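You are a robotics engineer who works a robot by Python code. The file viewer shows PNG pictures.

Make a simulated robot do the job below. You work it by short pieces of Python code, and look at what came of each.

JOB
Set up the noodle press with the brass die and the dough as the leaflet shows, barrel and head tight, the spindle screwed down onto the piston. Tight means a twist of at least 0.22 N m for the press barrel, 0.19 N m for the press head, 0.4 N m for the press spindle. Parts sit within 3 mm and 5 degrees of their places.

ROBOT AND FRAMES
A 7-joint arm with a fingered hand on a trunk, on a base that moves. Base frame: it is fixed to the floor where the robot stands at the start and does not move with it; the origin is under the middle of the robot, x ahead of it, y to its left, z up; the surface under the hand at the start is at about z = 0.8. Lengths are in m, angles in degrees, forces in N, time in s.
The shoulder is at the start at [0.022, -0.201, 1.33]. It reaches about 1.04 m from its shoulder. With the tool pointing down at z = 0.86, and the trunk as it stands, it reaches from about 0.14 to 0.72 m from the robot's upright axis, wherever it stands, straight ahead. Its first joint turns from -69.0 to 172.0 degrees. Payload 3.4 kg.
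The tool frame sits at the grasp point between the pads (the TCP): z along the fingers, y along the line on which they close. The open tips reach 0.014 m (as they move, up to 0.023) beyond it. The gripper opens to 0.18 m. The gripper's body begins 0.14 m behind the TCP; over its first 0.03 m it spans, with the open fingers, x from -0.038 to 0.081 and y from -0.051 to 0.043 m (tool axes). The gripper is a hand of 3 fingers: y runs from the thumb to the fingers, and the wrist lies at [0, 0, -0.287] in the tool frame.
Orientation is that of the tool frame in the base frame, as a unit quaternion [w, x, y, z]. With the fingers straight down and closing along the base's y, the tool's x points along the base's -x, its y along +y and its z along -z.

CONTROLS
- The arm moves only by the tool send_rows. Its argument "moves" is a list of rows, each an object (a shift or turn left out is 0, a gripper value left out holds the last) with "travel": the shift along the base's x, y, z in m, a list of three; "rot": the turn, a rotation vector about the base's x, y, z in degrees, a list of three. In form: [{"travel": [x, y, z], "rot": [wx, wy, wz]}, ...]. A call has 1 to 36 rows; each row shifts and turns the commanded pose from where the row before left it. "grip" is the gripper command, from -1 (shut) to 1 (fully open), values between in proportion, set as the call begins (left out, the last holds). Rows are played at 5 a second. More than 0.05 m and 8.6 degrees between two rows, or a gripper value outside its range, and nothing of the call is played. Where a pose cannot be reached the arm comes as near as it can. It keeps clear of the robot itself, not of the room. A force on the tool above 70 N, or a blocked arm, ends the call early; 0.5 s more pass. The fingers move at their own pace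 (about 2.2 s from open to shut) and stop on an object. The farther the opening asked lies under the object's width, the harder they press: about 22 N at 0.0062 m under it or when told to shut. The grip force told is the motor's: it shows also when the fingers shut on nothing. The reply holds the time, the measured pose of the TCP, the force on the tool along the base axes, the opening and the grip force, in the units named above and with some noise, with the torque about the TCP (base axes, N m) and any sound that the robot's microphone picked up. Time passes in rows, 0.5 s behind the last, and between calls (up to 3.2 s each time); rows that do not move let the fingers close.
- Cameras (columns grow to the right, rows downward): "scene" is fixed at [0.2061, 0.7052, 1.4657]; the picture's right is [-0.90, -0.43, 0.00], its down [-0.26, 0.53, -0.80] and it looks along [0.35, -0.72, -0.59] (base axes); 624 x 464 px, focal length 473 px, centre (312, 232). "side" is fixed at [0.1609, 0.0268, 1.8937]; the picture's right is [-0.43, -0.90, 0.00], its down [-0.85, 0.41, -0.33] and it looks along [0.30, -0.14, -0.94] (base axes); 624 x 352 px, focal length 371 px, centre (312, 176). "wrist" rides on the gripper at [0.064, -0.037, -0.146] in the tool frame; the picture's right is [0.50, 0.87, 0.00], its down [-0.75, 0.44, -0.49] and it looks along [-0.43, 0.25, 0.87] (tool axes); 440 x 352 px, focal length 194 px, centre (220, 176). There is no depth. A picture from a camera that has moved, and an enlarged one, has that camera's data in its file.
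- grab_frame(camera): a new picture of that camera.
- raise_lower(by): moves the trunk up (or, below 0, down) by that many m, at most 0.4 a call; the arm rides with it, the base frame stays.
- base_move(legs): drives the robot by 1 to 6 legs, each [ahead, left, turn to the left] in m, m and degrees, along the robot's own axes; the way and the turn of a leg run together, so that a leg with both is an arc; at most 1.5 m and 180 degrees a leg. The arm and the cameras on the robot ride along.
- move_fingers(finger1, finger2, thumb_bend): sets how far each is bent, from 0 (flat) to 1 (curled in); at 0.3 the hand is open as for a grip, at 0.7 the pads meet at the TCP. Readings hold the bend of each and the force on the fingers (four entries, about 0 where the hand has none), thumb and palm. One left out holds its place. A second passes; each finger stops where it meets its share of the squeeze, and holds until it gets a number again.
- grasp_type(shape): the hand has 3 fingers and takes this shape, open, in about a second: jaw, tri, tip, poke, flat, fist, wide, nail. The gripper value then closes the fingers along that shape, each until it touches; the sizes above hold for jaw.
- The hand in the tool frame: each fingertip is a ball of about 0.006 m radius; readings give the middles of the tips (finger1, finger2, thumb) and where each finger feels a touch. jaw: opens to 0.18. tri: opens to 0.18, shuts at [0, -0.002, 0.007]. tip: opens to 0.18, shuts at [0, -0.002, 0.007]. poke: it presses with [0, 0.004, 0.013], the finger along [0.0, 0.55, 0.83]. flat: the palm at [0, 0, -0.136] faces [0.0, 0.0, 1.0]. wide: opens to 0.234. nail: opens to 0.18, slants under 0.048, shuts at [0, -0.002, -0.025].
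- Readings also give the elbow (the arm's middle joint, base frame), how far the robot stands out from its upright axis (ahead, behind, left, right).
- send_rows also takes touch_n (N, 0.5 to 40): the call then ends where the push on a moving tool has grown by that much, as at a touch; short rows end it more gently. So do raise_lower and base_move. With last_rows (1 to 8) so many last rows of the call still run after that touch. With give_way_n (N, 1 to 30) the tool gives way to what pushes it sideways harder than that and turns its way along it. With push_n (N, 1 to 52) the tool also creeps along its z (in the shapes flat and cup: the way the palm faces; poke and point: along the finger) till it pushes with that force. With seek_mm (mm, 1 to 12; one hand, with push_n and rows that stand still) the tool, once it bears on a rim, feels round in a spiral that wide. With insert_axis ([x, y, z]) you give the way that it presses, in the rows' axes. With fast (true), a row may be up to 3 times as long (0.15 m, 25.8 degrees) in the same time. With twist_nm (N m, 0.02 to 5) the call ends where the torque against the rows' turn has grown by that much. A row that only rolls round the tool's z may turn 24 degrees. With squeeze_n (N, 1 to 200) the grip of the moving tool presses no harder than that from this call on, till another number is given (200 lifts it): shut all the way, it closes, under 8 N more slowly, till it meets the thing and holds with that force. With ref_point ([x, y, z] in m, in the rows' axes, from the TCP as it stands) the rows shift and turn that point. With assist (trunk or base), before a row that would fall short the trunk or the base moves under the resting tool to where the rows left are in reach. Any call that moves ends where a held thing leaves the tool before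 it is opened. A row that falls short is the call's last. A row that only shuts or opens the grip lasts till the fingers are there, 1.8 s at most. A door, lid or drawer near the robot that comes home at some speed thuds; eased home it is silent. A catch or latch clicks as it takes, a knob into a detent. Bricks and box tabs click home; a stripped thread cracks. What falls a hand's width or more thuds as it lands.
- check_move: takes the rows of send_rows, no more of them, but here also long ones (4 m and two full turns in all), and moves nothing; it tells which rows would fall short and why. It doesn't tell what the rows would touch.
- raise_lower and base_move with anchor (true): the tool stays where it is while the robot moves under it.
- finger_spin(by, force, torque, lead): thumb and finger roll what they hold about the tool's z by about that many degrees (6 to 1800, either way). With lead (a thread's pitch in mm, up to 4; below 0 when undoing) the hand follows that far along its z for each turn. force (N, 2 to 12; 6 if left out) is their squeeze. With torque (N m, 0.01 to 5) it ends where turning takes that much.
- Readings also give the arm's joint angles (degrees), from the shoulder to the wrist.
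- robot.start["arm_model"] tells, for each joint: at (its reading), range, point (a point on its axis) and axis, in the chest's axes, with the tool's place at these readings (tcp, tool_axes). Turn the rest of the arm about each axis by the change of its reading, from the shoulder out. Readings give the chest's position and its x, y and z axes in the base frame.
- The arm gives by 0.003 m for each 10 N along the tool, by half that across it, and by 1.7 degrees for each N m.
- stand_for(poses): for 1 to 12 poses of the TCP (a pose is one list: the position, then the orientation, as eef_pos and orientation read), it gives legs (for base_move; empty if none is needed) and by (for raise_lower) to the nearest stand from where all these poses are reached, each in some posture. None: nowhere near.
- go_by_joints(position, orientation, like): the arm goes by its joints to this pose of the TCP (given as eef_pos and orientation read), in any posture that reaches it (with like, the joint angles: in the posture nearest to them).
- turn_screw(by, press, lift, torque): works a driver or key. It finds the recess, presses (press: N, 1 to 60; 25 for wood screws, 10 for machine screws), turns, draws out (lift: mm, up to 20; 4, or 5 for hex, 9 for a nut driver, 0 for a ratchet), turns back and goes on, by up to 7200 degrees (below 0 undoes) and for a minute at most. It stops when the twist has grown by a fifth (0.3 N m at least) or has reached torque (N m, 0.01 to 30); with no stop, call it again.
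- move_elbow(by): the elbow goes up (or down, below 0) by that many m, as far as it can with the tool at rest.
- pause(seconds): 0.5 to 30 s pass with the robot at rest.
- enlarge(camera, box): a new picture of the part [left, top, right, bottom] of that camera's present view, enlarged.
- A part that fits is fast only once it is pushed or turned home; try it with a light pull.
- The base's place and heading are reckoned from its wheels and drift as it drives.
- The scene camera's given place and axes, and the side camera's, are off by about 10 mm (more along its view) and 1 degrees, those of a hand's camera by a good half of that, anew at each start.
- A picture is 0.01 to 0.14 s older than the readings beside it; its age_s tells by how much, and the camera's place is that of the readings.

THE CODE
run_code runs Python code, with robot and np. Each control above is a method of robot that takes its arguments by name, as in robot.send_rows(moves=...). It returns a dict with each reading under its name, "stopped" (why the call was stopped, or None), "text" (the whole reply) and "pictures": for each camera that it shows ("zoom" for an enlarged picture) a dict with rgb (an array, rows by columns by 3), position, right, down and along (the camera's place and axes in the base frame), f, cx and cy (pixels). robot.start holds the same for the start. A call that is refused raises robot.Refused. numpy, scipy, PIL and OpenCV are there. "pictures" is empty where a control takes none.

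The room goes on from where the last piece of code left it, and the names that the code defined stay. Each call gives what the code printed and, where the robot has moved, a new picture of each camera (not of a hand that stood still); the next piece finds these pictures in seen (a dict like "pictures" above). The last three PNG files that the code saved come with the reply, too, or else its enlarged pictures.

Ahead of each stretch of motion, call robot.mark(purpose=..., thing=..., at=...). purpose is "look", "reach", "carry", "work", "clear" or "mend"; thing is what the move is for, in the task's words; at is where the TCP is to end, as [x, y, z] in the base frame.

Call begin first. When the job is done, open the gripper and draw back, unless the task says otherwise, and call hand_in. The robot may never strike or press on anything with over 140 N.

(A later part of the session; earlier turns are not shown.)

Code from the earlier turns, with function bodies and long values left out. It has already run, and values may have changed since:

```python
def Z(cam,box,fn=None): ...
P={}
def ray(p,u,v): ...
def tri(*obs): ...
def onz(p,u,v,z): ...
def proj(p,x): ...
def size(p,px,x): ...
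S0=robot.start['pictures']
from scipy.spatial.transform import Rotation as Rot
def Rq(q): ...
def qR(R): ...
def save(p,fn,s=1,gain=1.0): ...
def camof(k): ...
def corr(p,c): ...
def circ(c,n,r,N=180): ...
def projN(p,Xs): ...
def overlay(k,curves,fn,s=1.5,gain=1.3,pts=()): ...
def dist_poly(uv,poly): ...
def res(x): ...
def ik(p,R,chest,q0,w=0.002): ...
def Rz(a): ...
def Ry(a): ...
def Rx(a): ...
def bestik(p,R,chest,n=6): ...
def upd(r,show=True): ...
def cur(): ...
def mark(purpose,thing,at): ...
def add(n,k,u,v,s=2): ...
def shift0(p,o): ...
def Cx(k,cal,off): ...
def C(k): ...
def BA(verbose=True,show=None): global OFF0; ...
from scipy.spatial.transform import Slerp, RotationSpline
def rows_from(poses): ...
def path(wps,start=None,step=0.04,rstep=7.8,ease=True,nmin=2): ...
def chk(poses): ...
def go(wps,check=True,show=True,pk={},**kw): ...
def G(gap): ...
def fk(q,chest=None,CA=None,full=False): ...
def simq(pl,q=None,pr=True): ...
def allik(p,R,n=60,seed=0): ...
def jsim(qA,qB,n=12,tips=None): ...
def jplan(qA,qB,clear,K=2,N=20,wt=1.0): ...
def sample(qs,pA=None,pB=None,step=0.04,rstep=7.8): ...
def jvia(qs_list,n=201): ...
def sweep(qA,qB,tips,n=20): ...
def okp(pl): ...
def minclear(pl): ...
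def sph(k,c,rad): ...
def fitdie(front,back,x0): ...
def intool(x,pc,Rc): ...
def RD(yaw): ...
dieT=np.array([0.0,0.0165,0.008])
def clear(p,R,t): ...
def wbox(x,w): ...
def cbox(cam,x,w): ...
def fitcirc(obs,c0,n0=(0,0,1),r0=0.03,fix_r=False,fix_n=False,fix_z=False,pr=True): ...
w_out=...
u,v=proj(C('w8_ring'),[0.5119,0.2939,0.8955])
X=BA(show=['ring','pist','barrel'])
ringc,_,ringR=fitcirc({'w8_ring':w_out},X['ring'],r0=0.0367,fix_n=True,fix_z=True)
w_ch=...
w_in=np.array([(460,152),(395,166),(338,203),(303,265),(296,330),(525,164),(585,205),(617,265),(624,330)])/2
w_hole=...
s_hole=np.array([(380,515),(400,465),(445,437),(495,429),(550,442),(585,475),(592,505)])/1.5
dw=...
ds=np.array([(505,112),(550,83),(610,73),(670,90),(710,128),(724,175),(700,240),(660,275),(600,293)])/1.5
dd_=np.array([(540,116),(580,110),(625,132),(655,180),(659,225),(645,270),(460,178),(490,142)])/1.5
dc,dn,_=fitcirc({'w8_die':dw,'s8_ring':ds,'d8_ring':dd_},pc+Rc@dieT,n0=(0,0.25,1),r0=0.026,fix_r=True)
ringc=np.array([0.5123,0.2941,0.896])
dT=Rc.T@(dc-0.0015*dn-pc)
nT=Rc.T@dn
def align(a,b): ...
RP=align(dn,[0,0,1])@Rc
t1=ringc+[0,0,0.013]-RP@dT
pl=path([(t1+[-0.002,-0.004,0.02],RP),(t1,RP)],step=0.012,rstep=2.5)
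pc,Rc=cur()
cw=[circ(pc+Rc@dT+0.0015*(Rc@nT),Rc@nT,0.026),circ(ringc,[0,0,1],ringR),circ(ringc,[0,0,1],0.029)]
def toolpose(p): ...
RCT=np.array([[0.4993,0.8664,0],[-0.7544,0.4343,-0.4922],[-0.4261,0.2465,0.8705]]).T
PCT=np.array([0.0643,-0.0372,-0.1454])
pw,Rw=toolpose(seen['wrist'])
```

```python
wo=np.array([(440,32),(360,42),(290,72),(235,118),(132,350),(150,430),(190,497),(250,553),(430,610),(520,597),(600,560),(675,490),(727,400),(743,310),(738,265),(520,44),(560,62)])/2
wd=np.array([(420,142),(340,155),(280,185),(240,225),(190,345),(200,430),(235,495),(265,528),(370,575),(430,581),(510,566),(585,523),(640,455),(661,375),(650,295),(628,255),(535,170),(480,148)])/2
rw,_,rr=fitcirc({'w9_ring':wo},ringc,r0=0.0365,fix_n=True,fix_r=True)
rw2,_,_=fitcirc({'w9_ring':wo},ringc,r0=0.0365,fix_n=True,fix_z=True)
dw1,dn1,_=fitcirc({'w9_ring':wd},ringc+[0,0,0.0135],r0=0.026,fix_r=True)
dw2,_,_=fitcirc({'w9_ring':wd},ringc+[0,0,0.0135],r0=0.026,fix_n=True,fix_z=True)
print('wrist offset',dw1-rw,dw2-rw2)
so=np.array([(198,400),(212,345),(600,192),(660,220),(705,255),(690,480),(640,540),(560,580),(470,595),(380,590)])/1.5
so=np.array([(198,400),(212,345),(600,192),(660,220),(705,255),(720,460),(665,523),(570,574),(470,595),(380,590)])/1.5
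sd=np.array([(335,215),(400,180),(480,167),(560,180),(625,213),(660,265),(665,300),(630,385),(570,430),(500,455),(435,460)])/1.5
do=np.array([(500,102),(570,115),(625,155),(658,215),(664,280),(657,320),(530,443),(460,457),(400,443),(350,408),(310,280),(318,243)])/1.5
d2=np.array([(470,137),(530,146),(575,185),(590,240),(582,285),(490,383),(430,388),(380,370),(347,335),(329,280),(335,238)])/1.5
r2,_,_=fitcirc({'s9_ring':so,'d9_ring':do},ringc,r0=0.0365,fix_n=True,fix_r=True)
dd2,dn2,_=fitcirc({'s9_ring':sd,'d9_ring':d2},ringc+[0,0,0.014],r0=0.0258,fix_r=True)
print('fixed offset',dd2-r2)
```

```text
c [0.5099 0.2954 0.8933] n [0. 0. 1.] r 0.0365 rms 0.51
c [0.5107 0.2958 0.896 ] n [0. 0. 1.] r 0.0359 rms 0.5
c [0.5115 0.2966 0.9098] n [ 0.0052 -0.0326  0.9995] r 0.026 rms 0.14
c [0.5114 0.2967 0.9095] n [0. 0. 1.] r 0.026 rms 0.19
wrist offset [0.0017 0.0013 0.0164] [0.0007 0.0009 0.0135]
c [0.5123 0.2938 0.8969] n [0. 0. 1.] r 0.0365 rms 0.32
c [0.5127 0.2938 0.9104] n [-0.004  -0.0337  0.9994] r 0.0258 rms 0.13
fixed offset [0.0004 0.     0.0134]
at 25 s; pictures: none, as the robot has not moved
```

```python
r=upd(robot.send_rows(moves=[{'travel':[-0.0002,0.0001,-0.002]}]*2+[{'travel':[0,0,-0.0015]},{'travel':[0,0,-0.001]}],touch_n=2.5))
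P['w10_ring']=Z('wrist',wbox(ringc+[0,0,0.006],110));save(P['w10_ring'],'a.png',2,1.8)
P['s10_ring']=Z('scene',cbox('scene',ringc+[0,0,0.005],80));save(P['s10_ring'],'b.png',1.5,1.8)
P['d10_ring']=Z('side',cbox('side',ringc+[0,0,0.005],70));save(P['d10_ring'],'c.png',1.5,1.6)
```

```text
stopped: stopped in row 4: the force on the tool changed by as much as was asked; the commanded pose now lies on the row's line, as far along as the tool got
time_s: 26.7 | eef_pos: [0.5092, 0.3083, 0.9161] | orientation: [-0.086, 0.995, 0.044, 0.011] | ft_force: [0.3, 0.7, 0.4] | wrist_torque: [-0.02, -0.01, 0.01] | finger_gap: 0.0302 | gripper_force: 5.7 | shape: fingers | bend: [0.57, 0.58, 0.66] | finger forces: [5.2, 6.1, 0.0, 0.0, 0.1, 0.0] | fingertips: [[0.0304, 0.018, 0.007], [-0.029, 0.0167, 0.008], [-0.0002, -0.0157, 0.0074]] | touch: [[0.0259, 0.0172, 0.0076], [-0.0249, 0.0169, 0.009], -] | joint angles: [90.1, 15.7, -91.3, 91.0, -90.8, 78.2, -20.0] | joints allow a turn about the tool's z of: [190.0, -150.0] | robot x, y, heading: [0.0321, 0.1818, 0.2] | chest position: [0.0511, 0.18, 1.2281] | stopped in row 4: the force on the tool changed by as much as was asked; the commanded pose now lies on the row's line, as far along as the tool got
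at 27 s; pictures: scene, wrist, side, a.png, b.png, c.png
```

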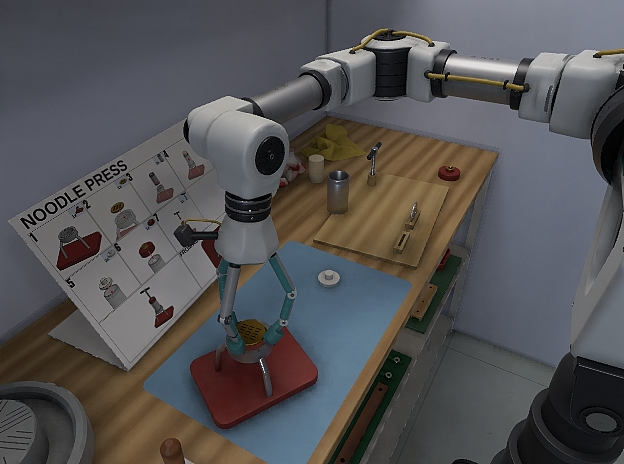

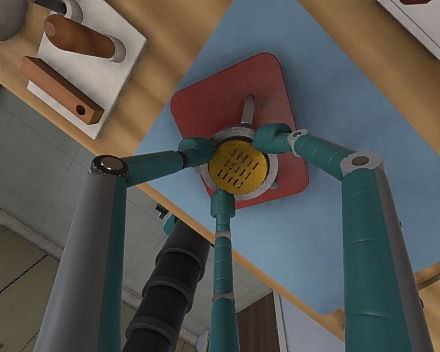

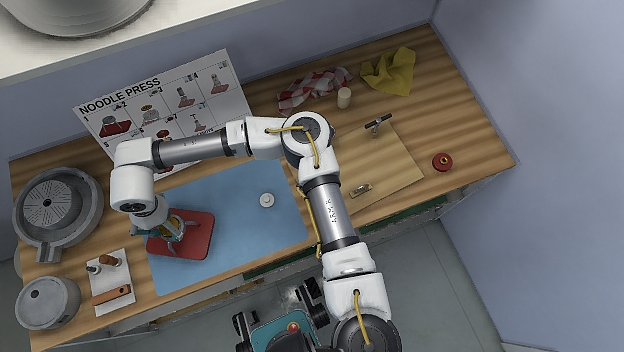

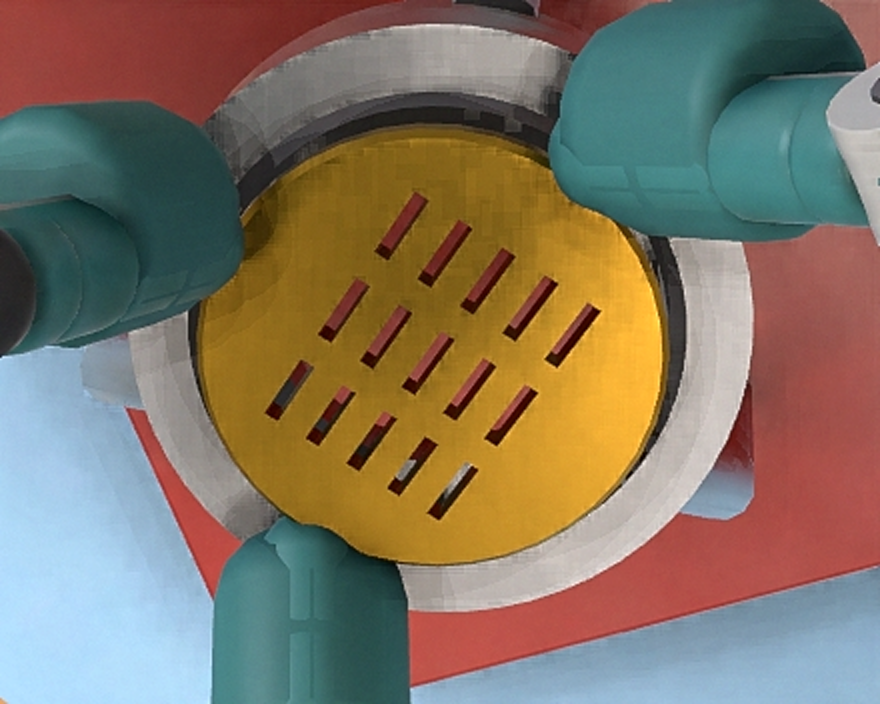

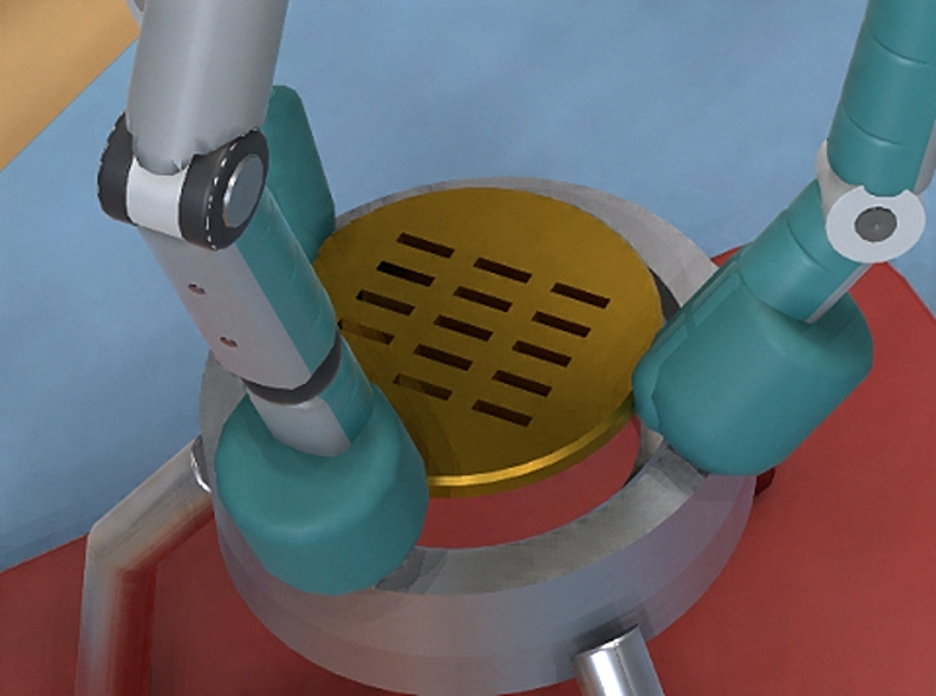

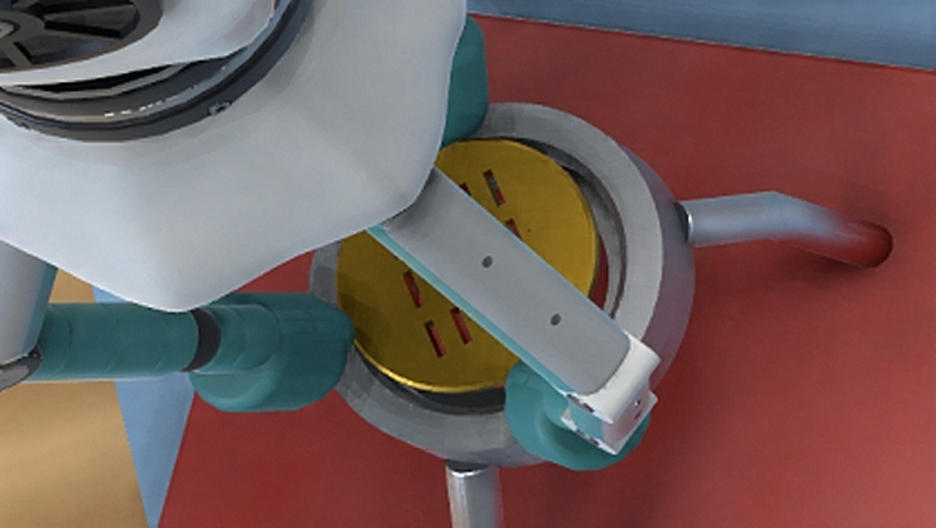

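```python
mark('clear','brass die',[0.509,0.308,0.916])
r=upd(robot.move_fingers(finger1=0.52,finger2=0.52,thumb_bend=0.6))
P['w11_ring']=Z('wrist',wbox(ringc,110));save(P['w11_ring'],'a.png',2,1.8)
P['s11_ring']=Z('scene',cbox('scene',ringc,80));save(P['s11_ring'],'b.png',1.5,1.8)
```

```text
stopped: None
time_s: 27.9 | eef_pos: [0.5093, 0.3083, 0.9161] | orientation: [-0.089, 0.995, 0.045, 0.012] | ft_force: [0.5, -0.1, 0.9] | mean force: [0.25, -0.07, 0.91] | wrist_torque: [0.01, 0.01, 0.0] | finger_gap: 0.0511 | gripper_force: 0.0 | shape: fingers | bend: [0.52, 0.52, 0.6] | finger forces: [0.0, 0.0, 0.1, 0.0, 0.1, 0.0] | fingertips: [[0.0406, 0.023, 0.0078], [-0.0411, 0.0243, 0.0082], [0.0004, -0.0295, 0.0068]] | joint angles: [90.1, 15.7, -91.3, 91.1, -90.9, 78.1, -19.9] | robot x, y, heading: [0.0321, 0.1818, 0.2] | chest position: [0.0512, 0.1801, 1.2281]
at 28 s; pictures: scene, wrist, side, a.png, b.png
```

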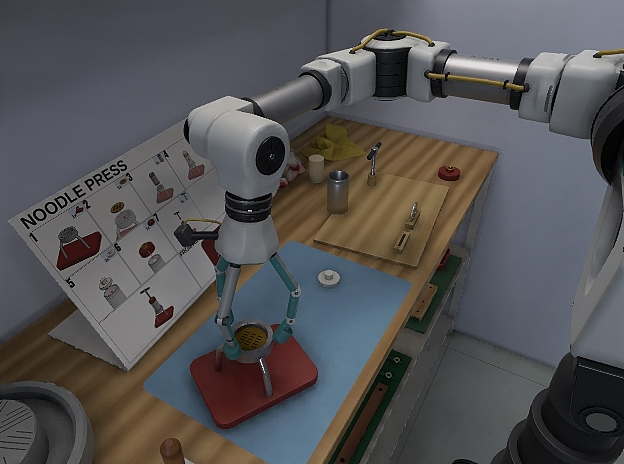

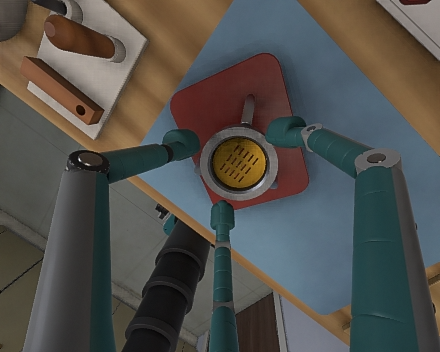

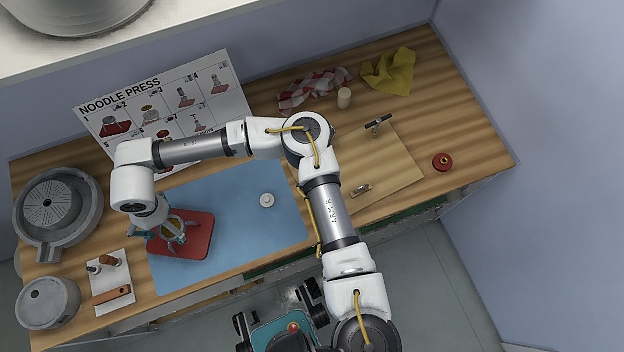

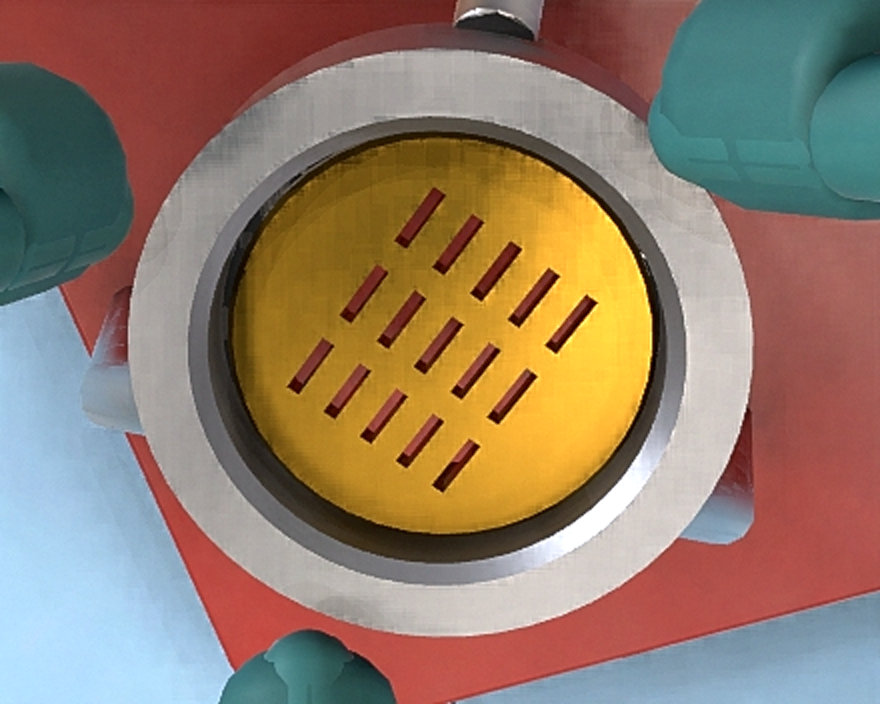

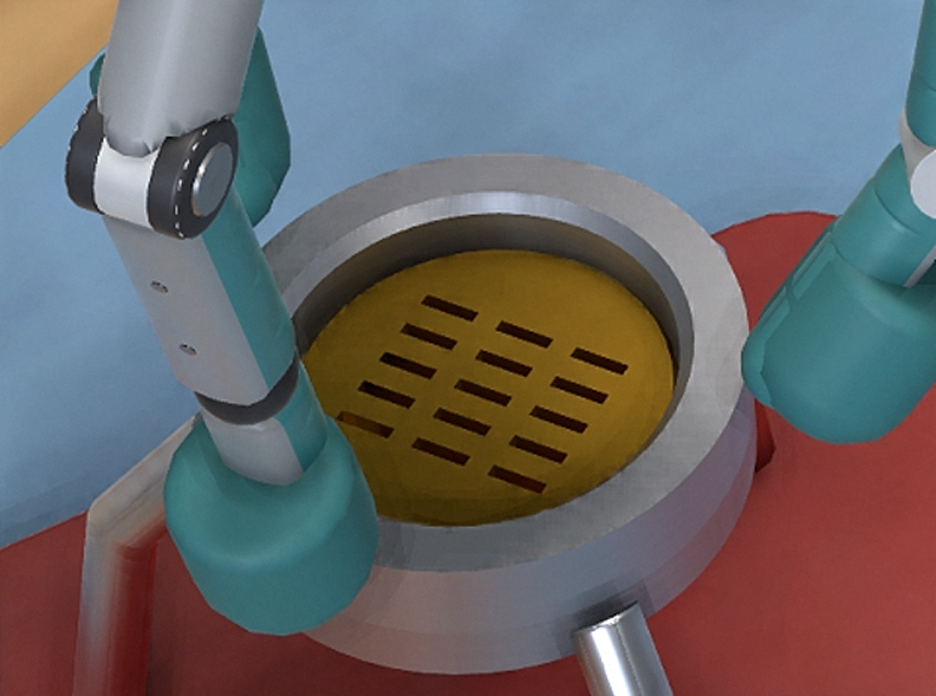

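```python
wd=np.array([(440,136),(360,150),(290,190),(245,255),(232,320),(246,400),(290,470),(360,520),(440,534),(520,517),(590,472),(638,405),(654,330),(640,255),(595,190),(520,148)])/2
sd=np.array([(305,355),(360,298),(430,261),(500,250),(570,262),(635,305),(670,360)])/1.5
fitcirc({'w11_ring':wd,'s11_ring':sd},ringc-[0,0,0.007],r0=0.0255)
wo=np.array([(440,48),(340,63),(250,108),(180,180),(135,280),(130,370),(160,470),(220,550),(320,615),(440,636),(540,620),(630,570),(710,485),(750,380),(745,275),(715,205),(600,90)])/2
fitcirc({'w11_ring':wo},ringc,r0=0.0365,fix_r=True)
# barrel size from the level wrist view
bt=np.array([(287,137),(250,178),(205,255),(168,340),(150,400),(152,425),(175,405),(215,335),(255,245),(285,165)])/2
print(fitcirc({'w2_barrel':bt,'s_barrel':np.array([(189,222),(205,203),(249,194),(290,203),(309,225),(292,247),(249,256),(205,245)]),'d_barrel':np.array([(137,228),(150,205),(176,196),(203,206),(214,230),(202,254),(176,264),(148,253)])},X['barrel'],r0=0.026,fix_n=True))
bb=np.array([(688,430),(692,470),(675,530),(640,590),(595,645),(550,675),(530,673)])/2
fitcirc({'w2_barrel':bb,'s_barrel':np.array([(187,410),(205,427),(243,435),(280,427),(299,410)]),'d_barrel':np.array([(139,303),(152,316),(174,321),(197,313),(207,298)])},X['barrel']-[0,0,0.093],r0=0.026,fix_n=True)
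for yaw in (240,255,270):
    print(yaw,np.round(ik(np.array([0.583,-0.216,0.89]),RD(yaw),None,np.array([75,62,-80,80,-90,85,-150.]),w=0.004)[0]))
for yaw in (310,320,330):
    print(yaw,np.round(ik(np.array([0.512,0.294,0.98]),RD(yaw),None,np.array([97,12,-92,90,-86,89,-150.]),w=0.004)[0]))
```

```text
c [0.512  0.2952 0.8915] n [ 0.0219 -0.0226  0.9995] r 0.0251 rms 0.23
c [0.5106 0.2947 0.8947] n [ 0.0335 -0.0254  0.9991] r 0.0365 rms 0.13
c [ 0.583  -0.2146  0.9039] n [0. 0. 1.] r 0.026 rms 0.48
(array([ 0.583 , -0.2146,  0.9039]), array([0., 0., 1.]), np.float64(0.026002816211169445))
c [ 0.5826 -0.2146  0.8101] n [0. 0. 1.] r 0.0265 rms 0.28
240 [  79.   66.  -79.   83.  -95.   88. -133.]
255 [  79.   66.  -79.   83.  -95.   88. -148.]
270 [  80.   66.  -79.   83.  -95.   88. -163.]
310 [  98.   12.  -91.   86.  -85.   90. -145.]
320 [  98.   12.  -91.   86.  -85.   90. -155.]
330 [  98.   12.  -91.   86.  -85.   90. -165.]
at 28 s; pictures: none, as the robot has not moved
```

```python
barrel=np.array([0.583,-0.2150,0.9035])
pc,Rc=cur();RB=RD(265)
mark('reach','press barrel',barrel+[0,0,-0.013])
sl=Slerp([0,1],Rot.from_matrix([Rc,RB]))
pl=path([(pc+[0.002,-0.02,0.04],sl(0.08).as_matrix()),([0.55,0.05,0.99],sl(0.55).as_matrix()),(barrel+[0,0.012,0.062],sl(0.97).as_matrix()),(barrel+[0,0,0.04],RB)],step=0.045);print(len(pl),okp(pl))
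r=upd(robot.send_rows(moves=rows_from(pl),grip=G(0.078),squeeze_n=15))
P['w12_b']=Z('wrist',wbox(barrel-[0,0,0.02],130));overlay('w12_b',[circ(barrel,[0,0,1],0.026),circ(barrel-[0,0,0.0935],[0,0,1],0.026)],'a.png',2,1.1)
P['w12_dough']=Z('wrist',wbox(X['dough']-[0,0,0.03],100));overlay('w12_dough',[circ(X['dough'],[0,0,1],0.021)],'b.png',2,1.1)
P['w12_spin']=Z('wrist',wbox(X['spin']-[0,0,0.04],130));overlay('w12_spin',[circ(X['spin'],[0,0,1],0.008)],'c.png',2,1.1)
```

```text
16 (True, 'every row is in reach')
stopped: None
time_s: 31.5 | eef_pos: [0.5832, -0.2145, 0.944] | orientation: [0.001, 0.737, 0.675, 0.001] | ft_force: [0.1, -0.1, 0.1] | wrist_torque: [0.01, 0.02, 0.03] | finger_gap: 0.0776 | gripper_force: 0.0 | shape: jaw | bend: [0.53, 0.53, 0.53] | finger forces: [0.0, 0.0, 0.0, 0.0, 0.1, 0.0] | fingertips: [[0.0392, 0.0217, 0.0064], [-0.0389, 0.0229, 0.0073], [0.0004, -0.0453, 0.0073]] | joint angles: [92.4, 65.6, -88.9, 84.5, -90.5, 90.8, -156.1] | joints allow a turn about the tool's z of: [320.0, -10.0] | robot x, y, heading: [0.0321, 0.1818, 0.2] | chest position: [0.0512, 0.1753, 1.2294]
at 32 s; pictures: scene, wrist, side, a.png, b.png, c.png
```

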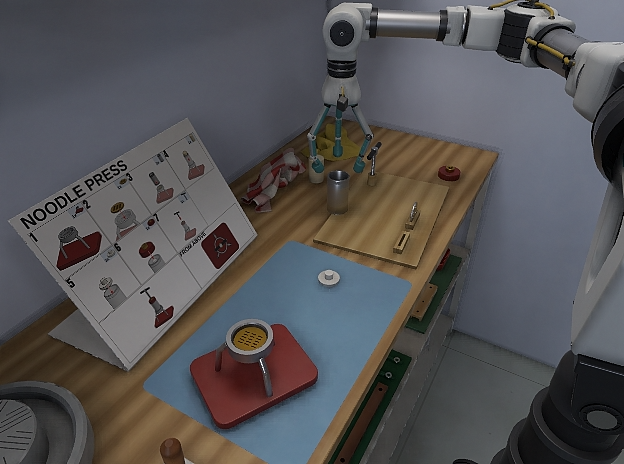

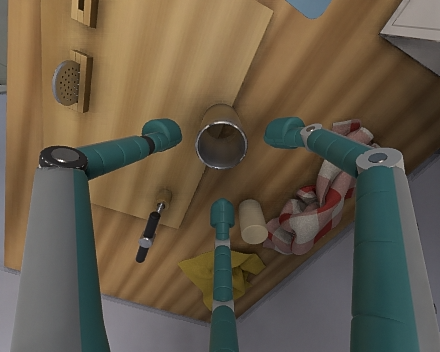

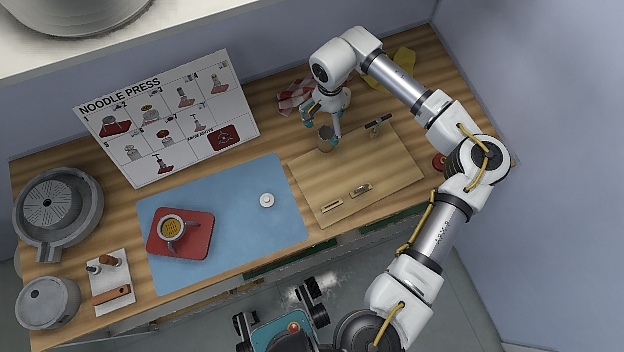

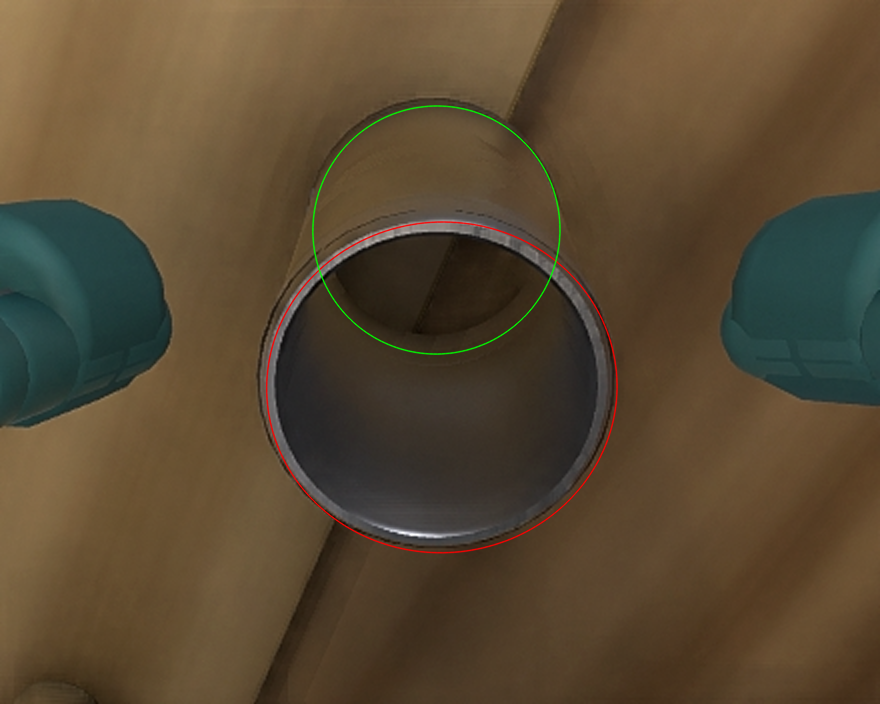

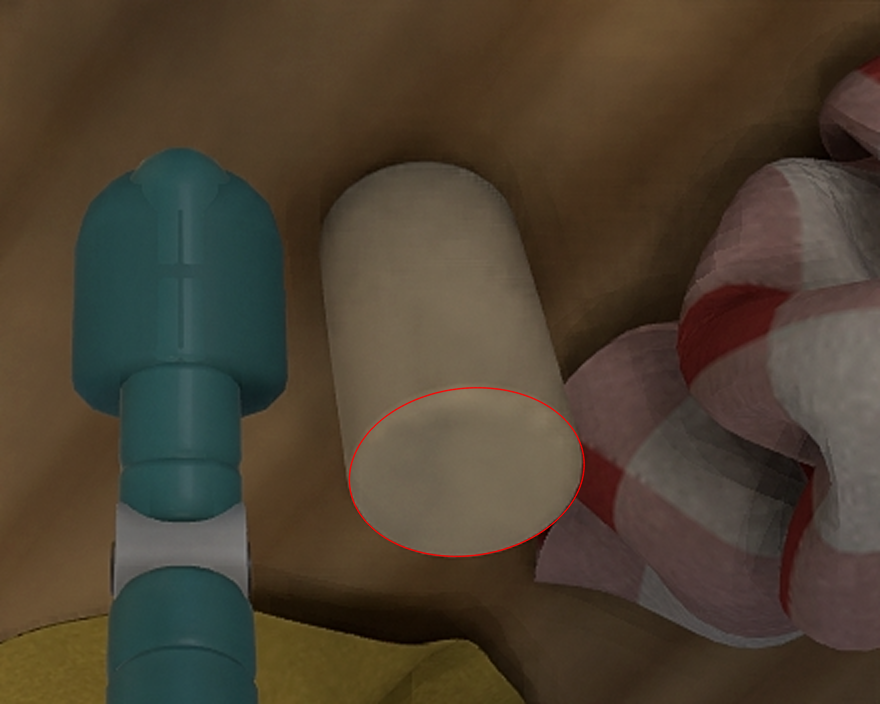

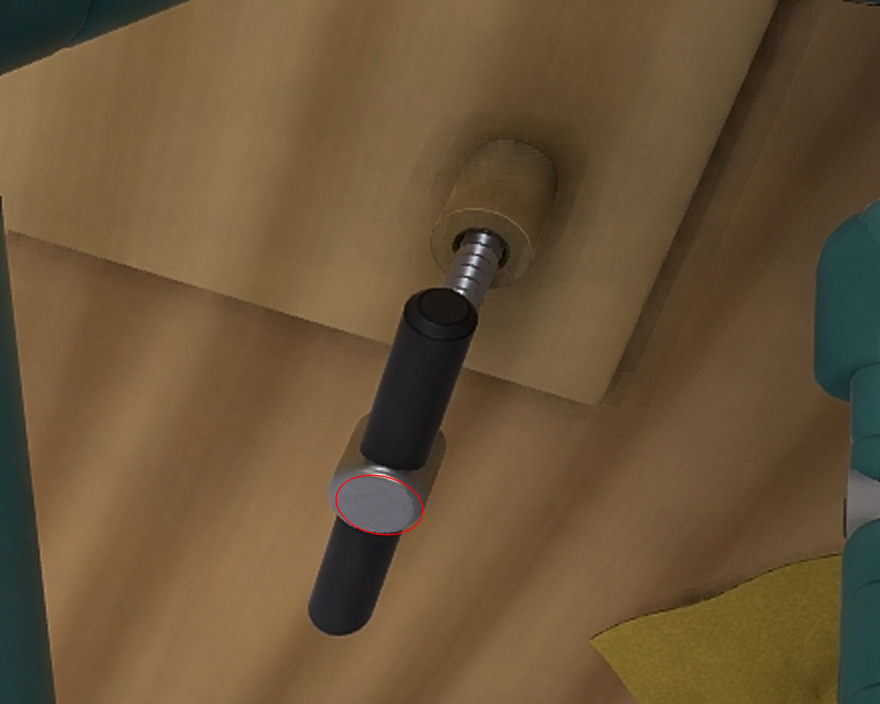

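```python
add('dough','w12_dough',466,472);add('spin','w12_spin',376,504);add('spinA','w12_spin',444,306)
bi=np.array([(436,232),(360,250),(300,300),(275,380),(290,450),(350,512),(436,537),(520,513),(580,450),(597,385),(575,305),(515,252)])/2
bc,_,br=fitcirc({'w12_b':bi},barrel,r0=0.024,fix_n=True,fix_z=True)
def est():
    """mean of the last reading and of the wrist picture's pose"""
    p1,R1=cur();p2,R2=toolpose(robot.grab_frame(camera='wrist')['pictures']['wrist'])
    return (p1+p2)/2,Rot.from_matrix([R1,R2]).mean().as_matrix()
pw,Rw=toolpose(P['w12_b']);print(pw,cur()[0])
tg=np.array([bc[0],bc[1],0.8905])
pl=path([(tg,RB)],start=(pw,Rw),step=0.016)
r=upd(robot.send_rows(moves=rows_from(pl)))
r=upd(robot.send_rows(moves=[{}],grip=-1,squeeze_n=15))
P['w13_b']=Z('wrist',[130,100,310,250]);save(P['w13_b'],'a.png',2,1.4)
P['s13_b']=Z('scene',cbox('scene',barrel-[0,0,0.03],100));save(P['s13_b'],'b.png',1.5,1.4)
```

```text
c [ 0.5818 -0.2147  0.9035] n [0. 0. 1.] r 0.0239 rms 0.1
[ 0.5852 -0.2164  0.9423] [ 0.5832 -0.2145  0.944 ]
stopped: None
time_s: 33.0 | eef_pos: [0.5807, -0.2128, 0.8901] | orientation: [0.001, 0.737, 0.675, 0.0] | ft_force: [0.1, 0.4, -1.0] | wrist_torque: [-0.02, -0.01, -0.03] | finger_gap: 0.0776 | gripper_force: 0.1 | shape: jaw | bend: [0.53, 0.53, 0.53] | finger forces: [0.0, 0.0, 0.0, 0.0, 0.0, 0.0] | fingertips: [[0.0392, 0.0217, 0.0064], [-0.0389, 0.0229, 0.0073], [0.0004, -0.0453, 0.0073]] | joint angles: [87.5, 65.7, -89.9, 85.0, -92.1, 85.2, -155.5] | joints allow a turn about the tool's z of: [320.0, -10.0] | robot x, y, heading: [0.0322, 0.1818, 0.2] | chest position: [0.0512, 0.1753, 1.2294]
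stopped: None
time_s: 35.4 | eef_pos: [0.5809, -0.2128, 0.8899] | orientation: [0.002, 0.738, 0.675, 0.001] | ft_force: [-0.3, 0.9, 0.4] | mean force: [0.06, -0.04, -0.06] | wrist_torque: [0.0, -0.03, -0.02] | finger_gap: 0.0469 | gripper_force: 15.0 | shape: jaw | bend: [0.59, 0.59, 0.6] | finger forces: [13.3, 13.9, 0.0, 0.1, 14.6, 0.1] | fingertips: [[0.0256, 0.0158, 0.0071], [-0.0258, 0.016, 0.0064], [0.0005, -0.0276, 0.0056]] | touch: [[0.0232, 0.0143, 0.0069], [-0.0243, 0.015, 0.0066], [0.0005, -0.0232, 0.0063]] | joint angles: [87.5, 65.7, -89.9, 85.1, -92.1, 85.1, -155.5] | joints allow a turn about the tool's z of: [320.0, -10.0] | robot x, y, heading: [0.0322, 0.1818, 0.2] | chest position: [0.0514, 0.1752, 1.2293]
at 35 s; pictures: scene, wrist, side, a.png, b.png
```

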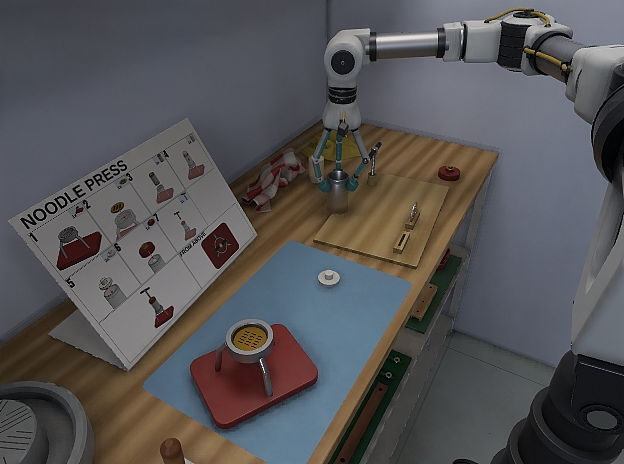

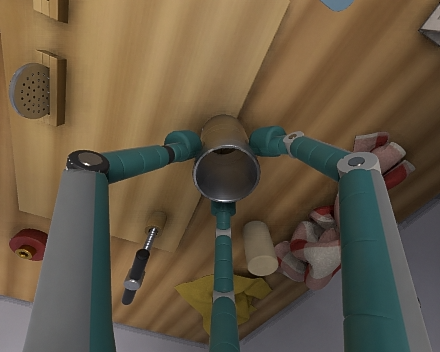

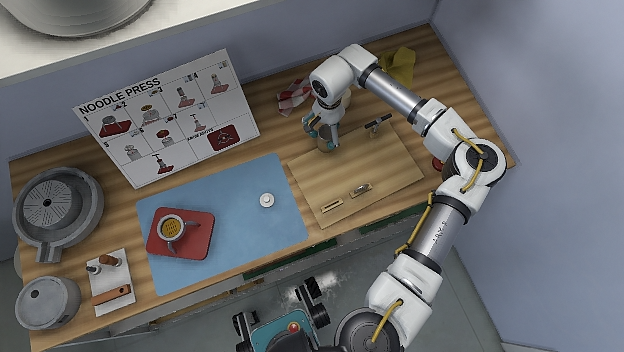

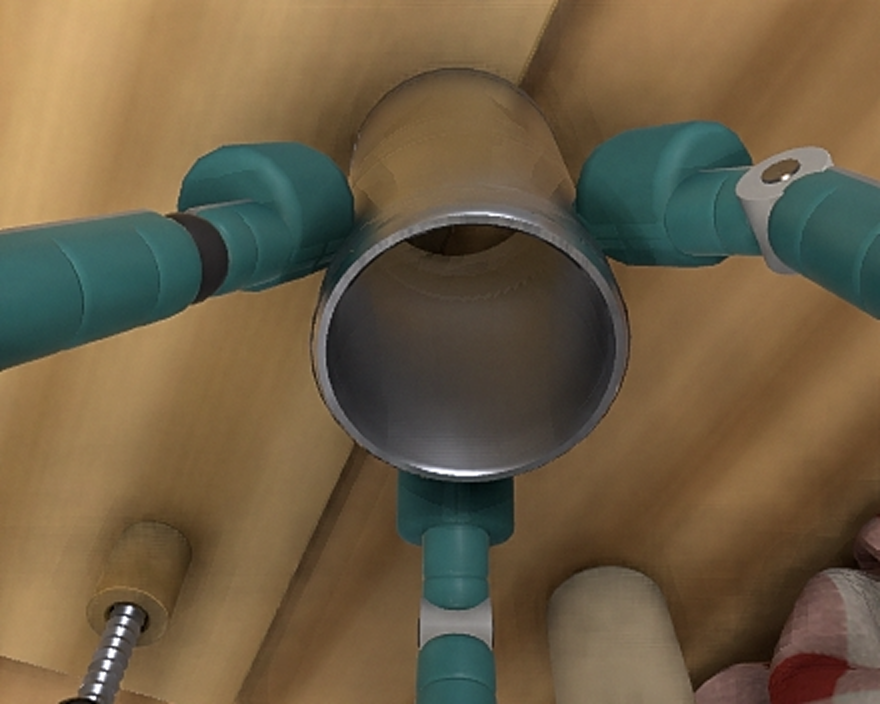

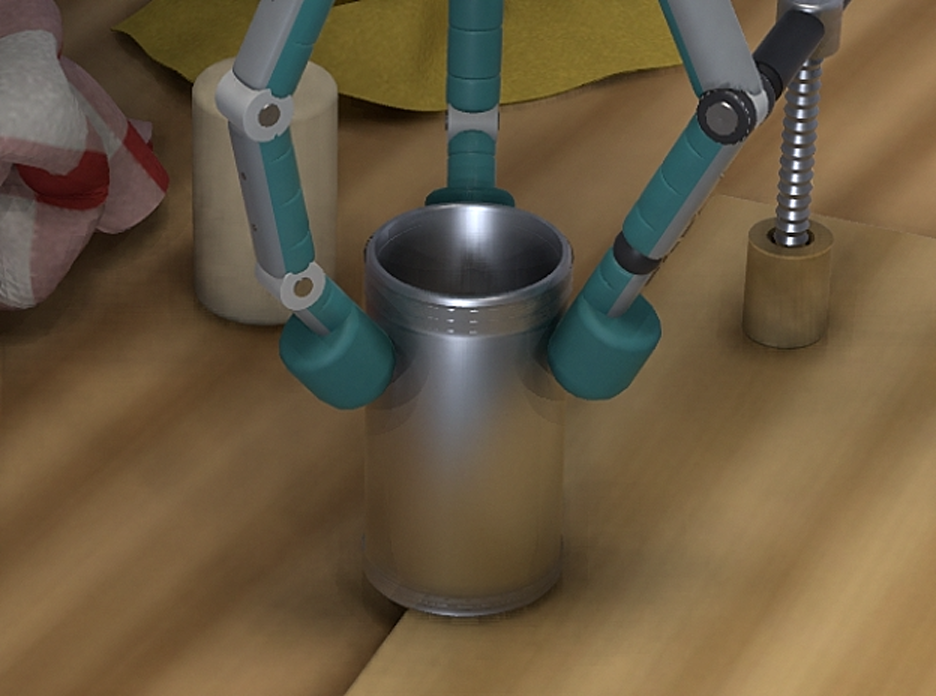

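```python
pc,Rc=cur();RS=RD(326)
bT=np.array([0.0,0.0017,0.080])  # barrel's foot in the tool frame
tg=ringc+[0,0,0.022]-RS@bT
mark('carry','press barrel',tg-[0,0,0.022])
sl=Slerp([0,1],Rot.from_matrix([Rc,RS]))
pl=path([(pc+[0,0.003,0.04],Rc),([0.555,-0.03,1.0],sl(0.38).as_matrix()),(tg+[0.002,-0.03,0.014],sl(0.95).as_matrix()),(tg,RS)],step=0.04);print(len(pl),okp(pl))
r=upd(robot.send_rows(moves=rows_from(pl)))
pc,Rc=cur();print(pc-tg,Rot.from_matrix(Rc@RS.T).as_rotvec(degrees=True),toolpose(robot.grab_frame(camera='wrist')['pictures']['wrist'])[0]-pc)
P['w14_b']=Z('wrist',[150,80,300,210]);save(P['w14_b'],'a.png',2,1.4)
P['s14_b']=Z('scene',cbox('scene',ringc+[0,0,0.055],140));save(P['s14_b'],'b.png',1.5,1.5)
P['d14_b']=Z('side',cbox('side',ringc+[0,0,0.04],110));save(P['d14_b'],'c.png',1.5,1.4)
```

```text
17 (True, 'every row is in reach')
stopped: None
time_s: 39.6 | eef_pos: [0.5104, 0.2941, 1.0006] | orientation: [-0.002, 0.293, 0.956, 0.004] | ft_force: [-0.4, -0.7, -3.8] | wrist_torque: [-0.01, 0.02, 0.0] | finger_gap: 0.0468 | gripper_force: 14.7 | shape: jaw | bend: [0.59, 0.59, 0.6] | finger forces: [12.9, 14.3, 0.0, 0.0, 13.5, 0.1] | fingertips: [[0.0256, 0.0158, 0.0071], [-0.0258, 0.016, 0.0064], [0.0005, -0.0276, 0.0056]] | touch: [[0.0226, 0.0139, 0.0069], [-0.0243, 0.014, 0.0072], [-0.0009, -0.0226, 0.0056]] | joint angles: [97.1, 10.7, -86.7, 85.7, -85.9, 94.3, -160.8] | joints allow a turn about the tool's z of: [360.0, -10.0] | robot x, y, heading: [0.0322, 0.1818, 0.2] | chest position: [0.0516, 0.1807, 1.2286]
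[-0.0009  0.0014  0.0026] [ 0.5054  0.0852 -0.0791] [ 0.0013 -0.001  -0.0014]
at 40 s; pictures: scene, wrist, side, a.png, b.png, c.png
```

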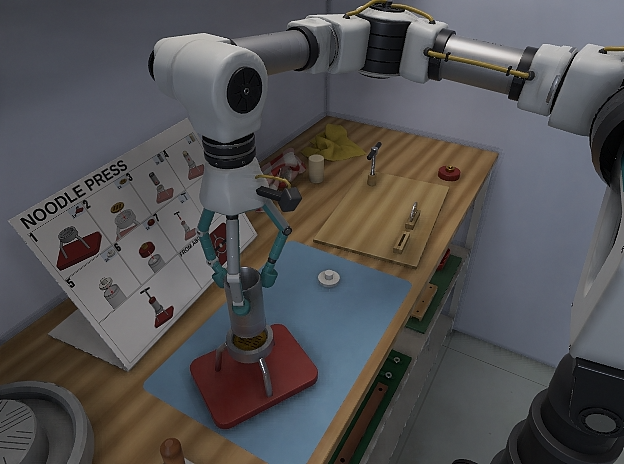

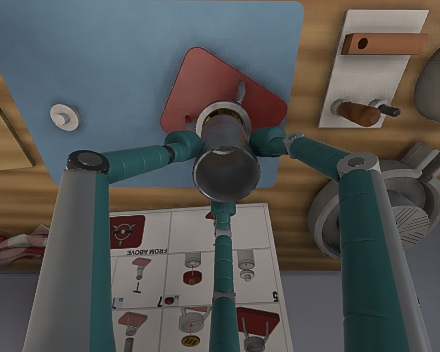

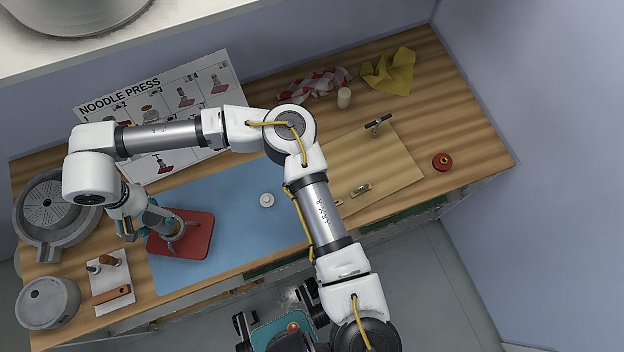

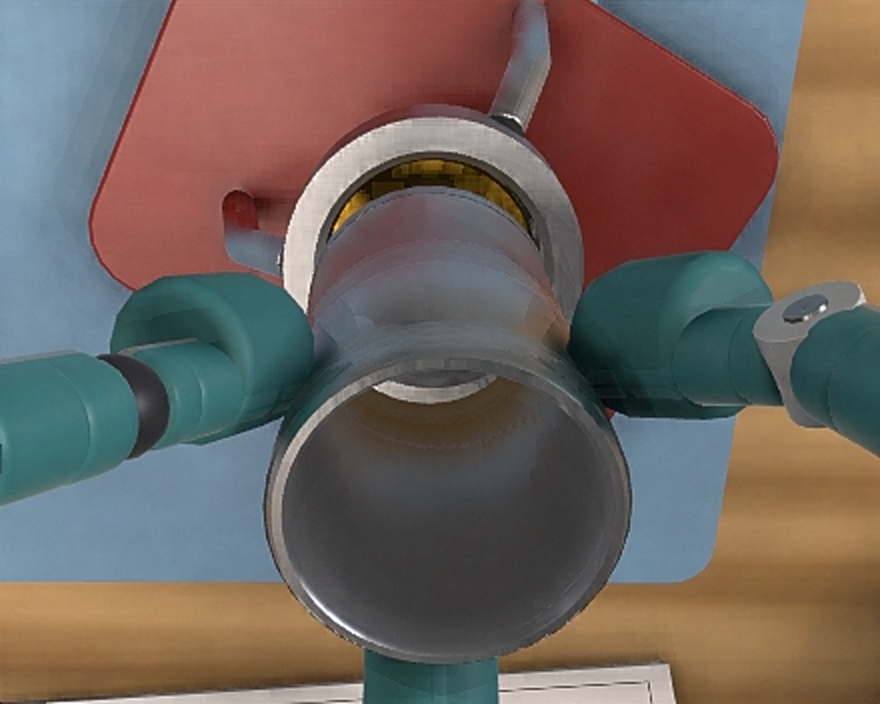

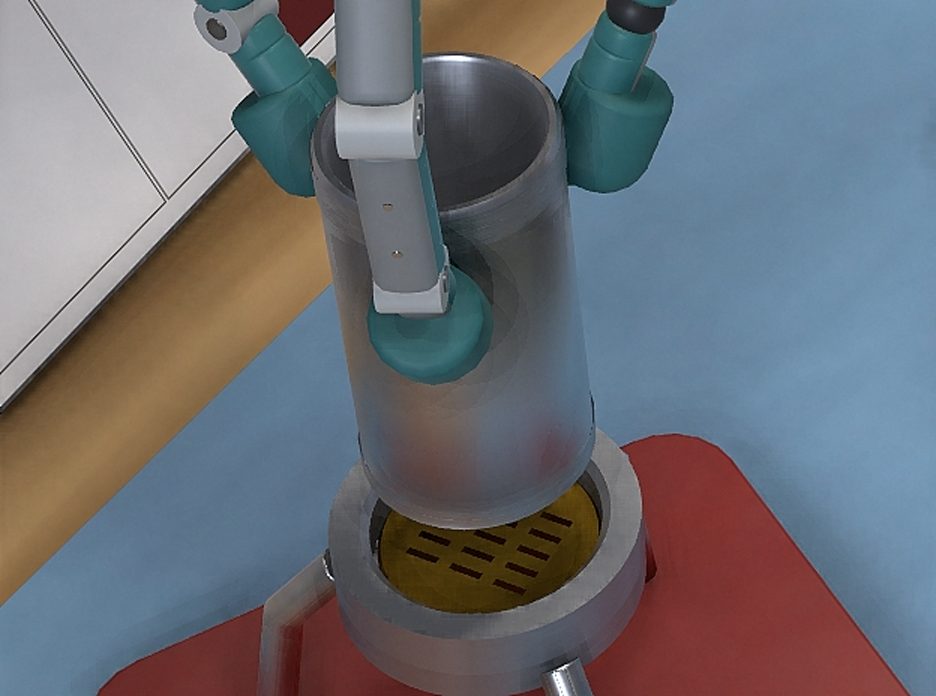

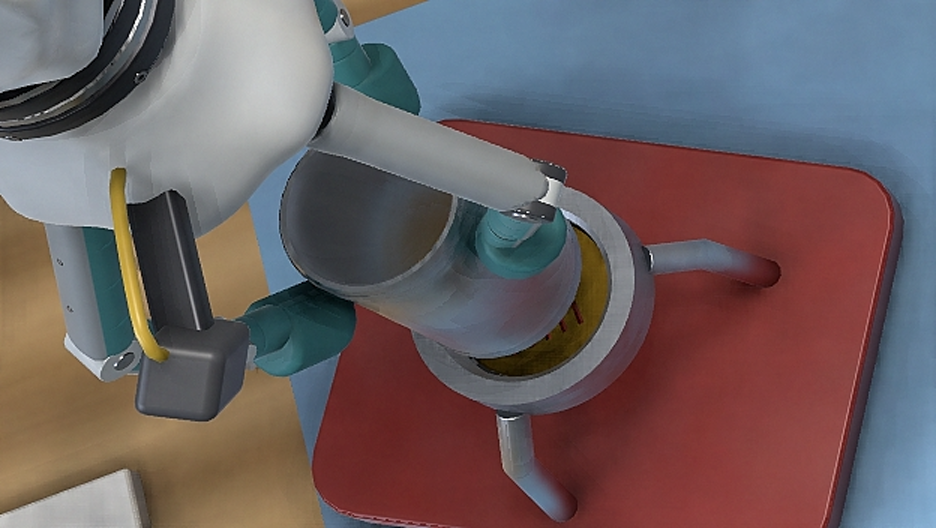

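```python
A=lambda L,s: np.array(L,float)/s
w_top=A([(440,370),(370,390),(312,437),(282,510),(295,580),(350,637),(440,655),(530,638),(595,585),(618,505),(595,437),(535,389)],2)
w_bot=A([(328,245),(360,207),(400,189),(436,186),(480,196),(520,224),(540,256)],2)
s_top=A([(430,55),(480,55),(530,75),(557,110),(555,145),(520,185),(470,208),(313,150),(325,178)],1.5)
s_bot=A([(361,455),(380,495),(420,521),(470,528),(530,515),(575,483),(594,440)],1.5)
d_top=A([(305,155),(286,190),(280,225),(292,262),(325,285),(370,289),(420,268),(452,230),(458,200)],1.5)
d_bot=A([(581,255),(577,290),(555,327),(520,351),(480,358),(445,350)],1.5)
c0=pc+Rc@bT
obs={'w14_b':[(w_top,0.0935,0.0239),(w_bot,0.001,0.0262)],'s14_b':[(s_top,0.093,0.0256),(s_bot,0.001,0.0262)],'d14_b':[(d_top,0.093,0.0256),(d_bot,0.001,0.0262)]}
w_r=A([(432,116),(370,130),(318,168),(288,225),(283,275),(500,132),(550,175),(578,230),(583,275)],2)
s_r=A([(329,535),(337,495),(358,463),(600,430),(630,462),(642,510),(625,570),(575,618),(490,640),(410,628),(350,590)],1.5)
d_r=A([(570,185),(610,210),(632,255),(633,300),(612,350),(570,390),(520,405),(465,398),(425,365),(413,335)],1.5)
print(c0)
for ks in (['w14_b'],['s14_b','d14_b'],['w14_b','s14_b','d14_b']):
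    print(ks);cb,nb,_=fitcirc({k:obs[k] for k in ks},c0)
    cr,_,_=fitcirc({k:{'w14_b':w_r,'s14_b':s_r,'d14_b':d_r}[k] for k in ks},ringc,r0=0.0365,fix_n=True,fix_r=True);print('  offset',cb-cr)
cw=[circ(cb,nb,0.0262),circ(cb+nb*0.0935,nb,0.0256),circ(cr,[0,0,1],0.0365)]
overlay('w14_b',cw,'a.png',2);overlay('s14_b',cw,'b.png');overlay('d14_b',cw,'c.png')
```

```text
[0.5112 0.2962 0.9206]
['w14_b']
c [0.5105 0.2935 0.921 ] n [0.0229 0.0102 0.9997] r 0.03 rms 0.34
c [0.512  0.2946 0.8921] n [0. 0. 1.] r 0.0365 rms 0.22
  offset [-0.0014 -0.0011  0.0288]
['s14_b', 'd14_b']
c [0.5121 0.2929 0.9211] n [0.0257 0.0038 0.9997] r 0.03 rms 0.21
c [0.5124 0.2936 0.8968] n [0. 0. 1.] r 0.0365 rms 0.25
  offset [-0.0003 -0.0007  0.0242]
['w14_b', 's14_b', 'd14_b']
c [0.5108 0.2934 0.9212] n [0.0215 0.0103 0.9997] r 0.03 rms 0.54
c [0.5117 0.2942 0.897 ] n [0. 0. 1.] r 0.0365 rms 0.44
  offset [-0.0009 -0.0008  0.0242]
at 40 s; pictures: a.png, b.png, c.png
```

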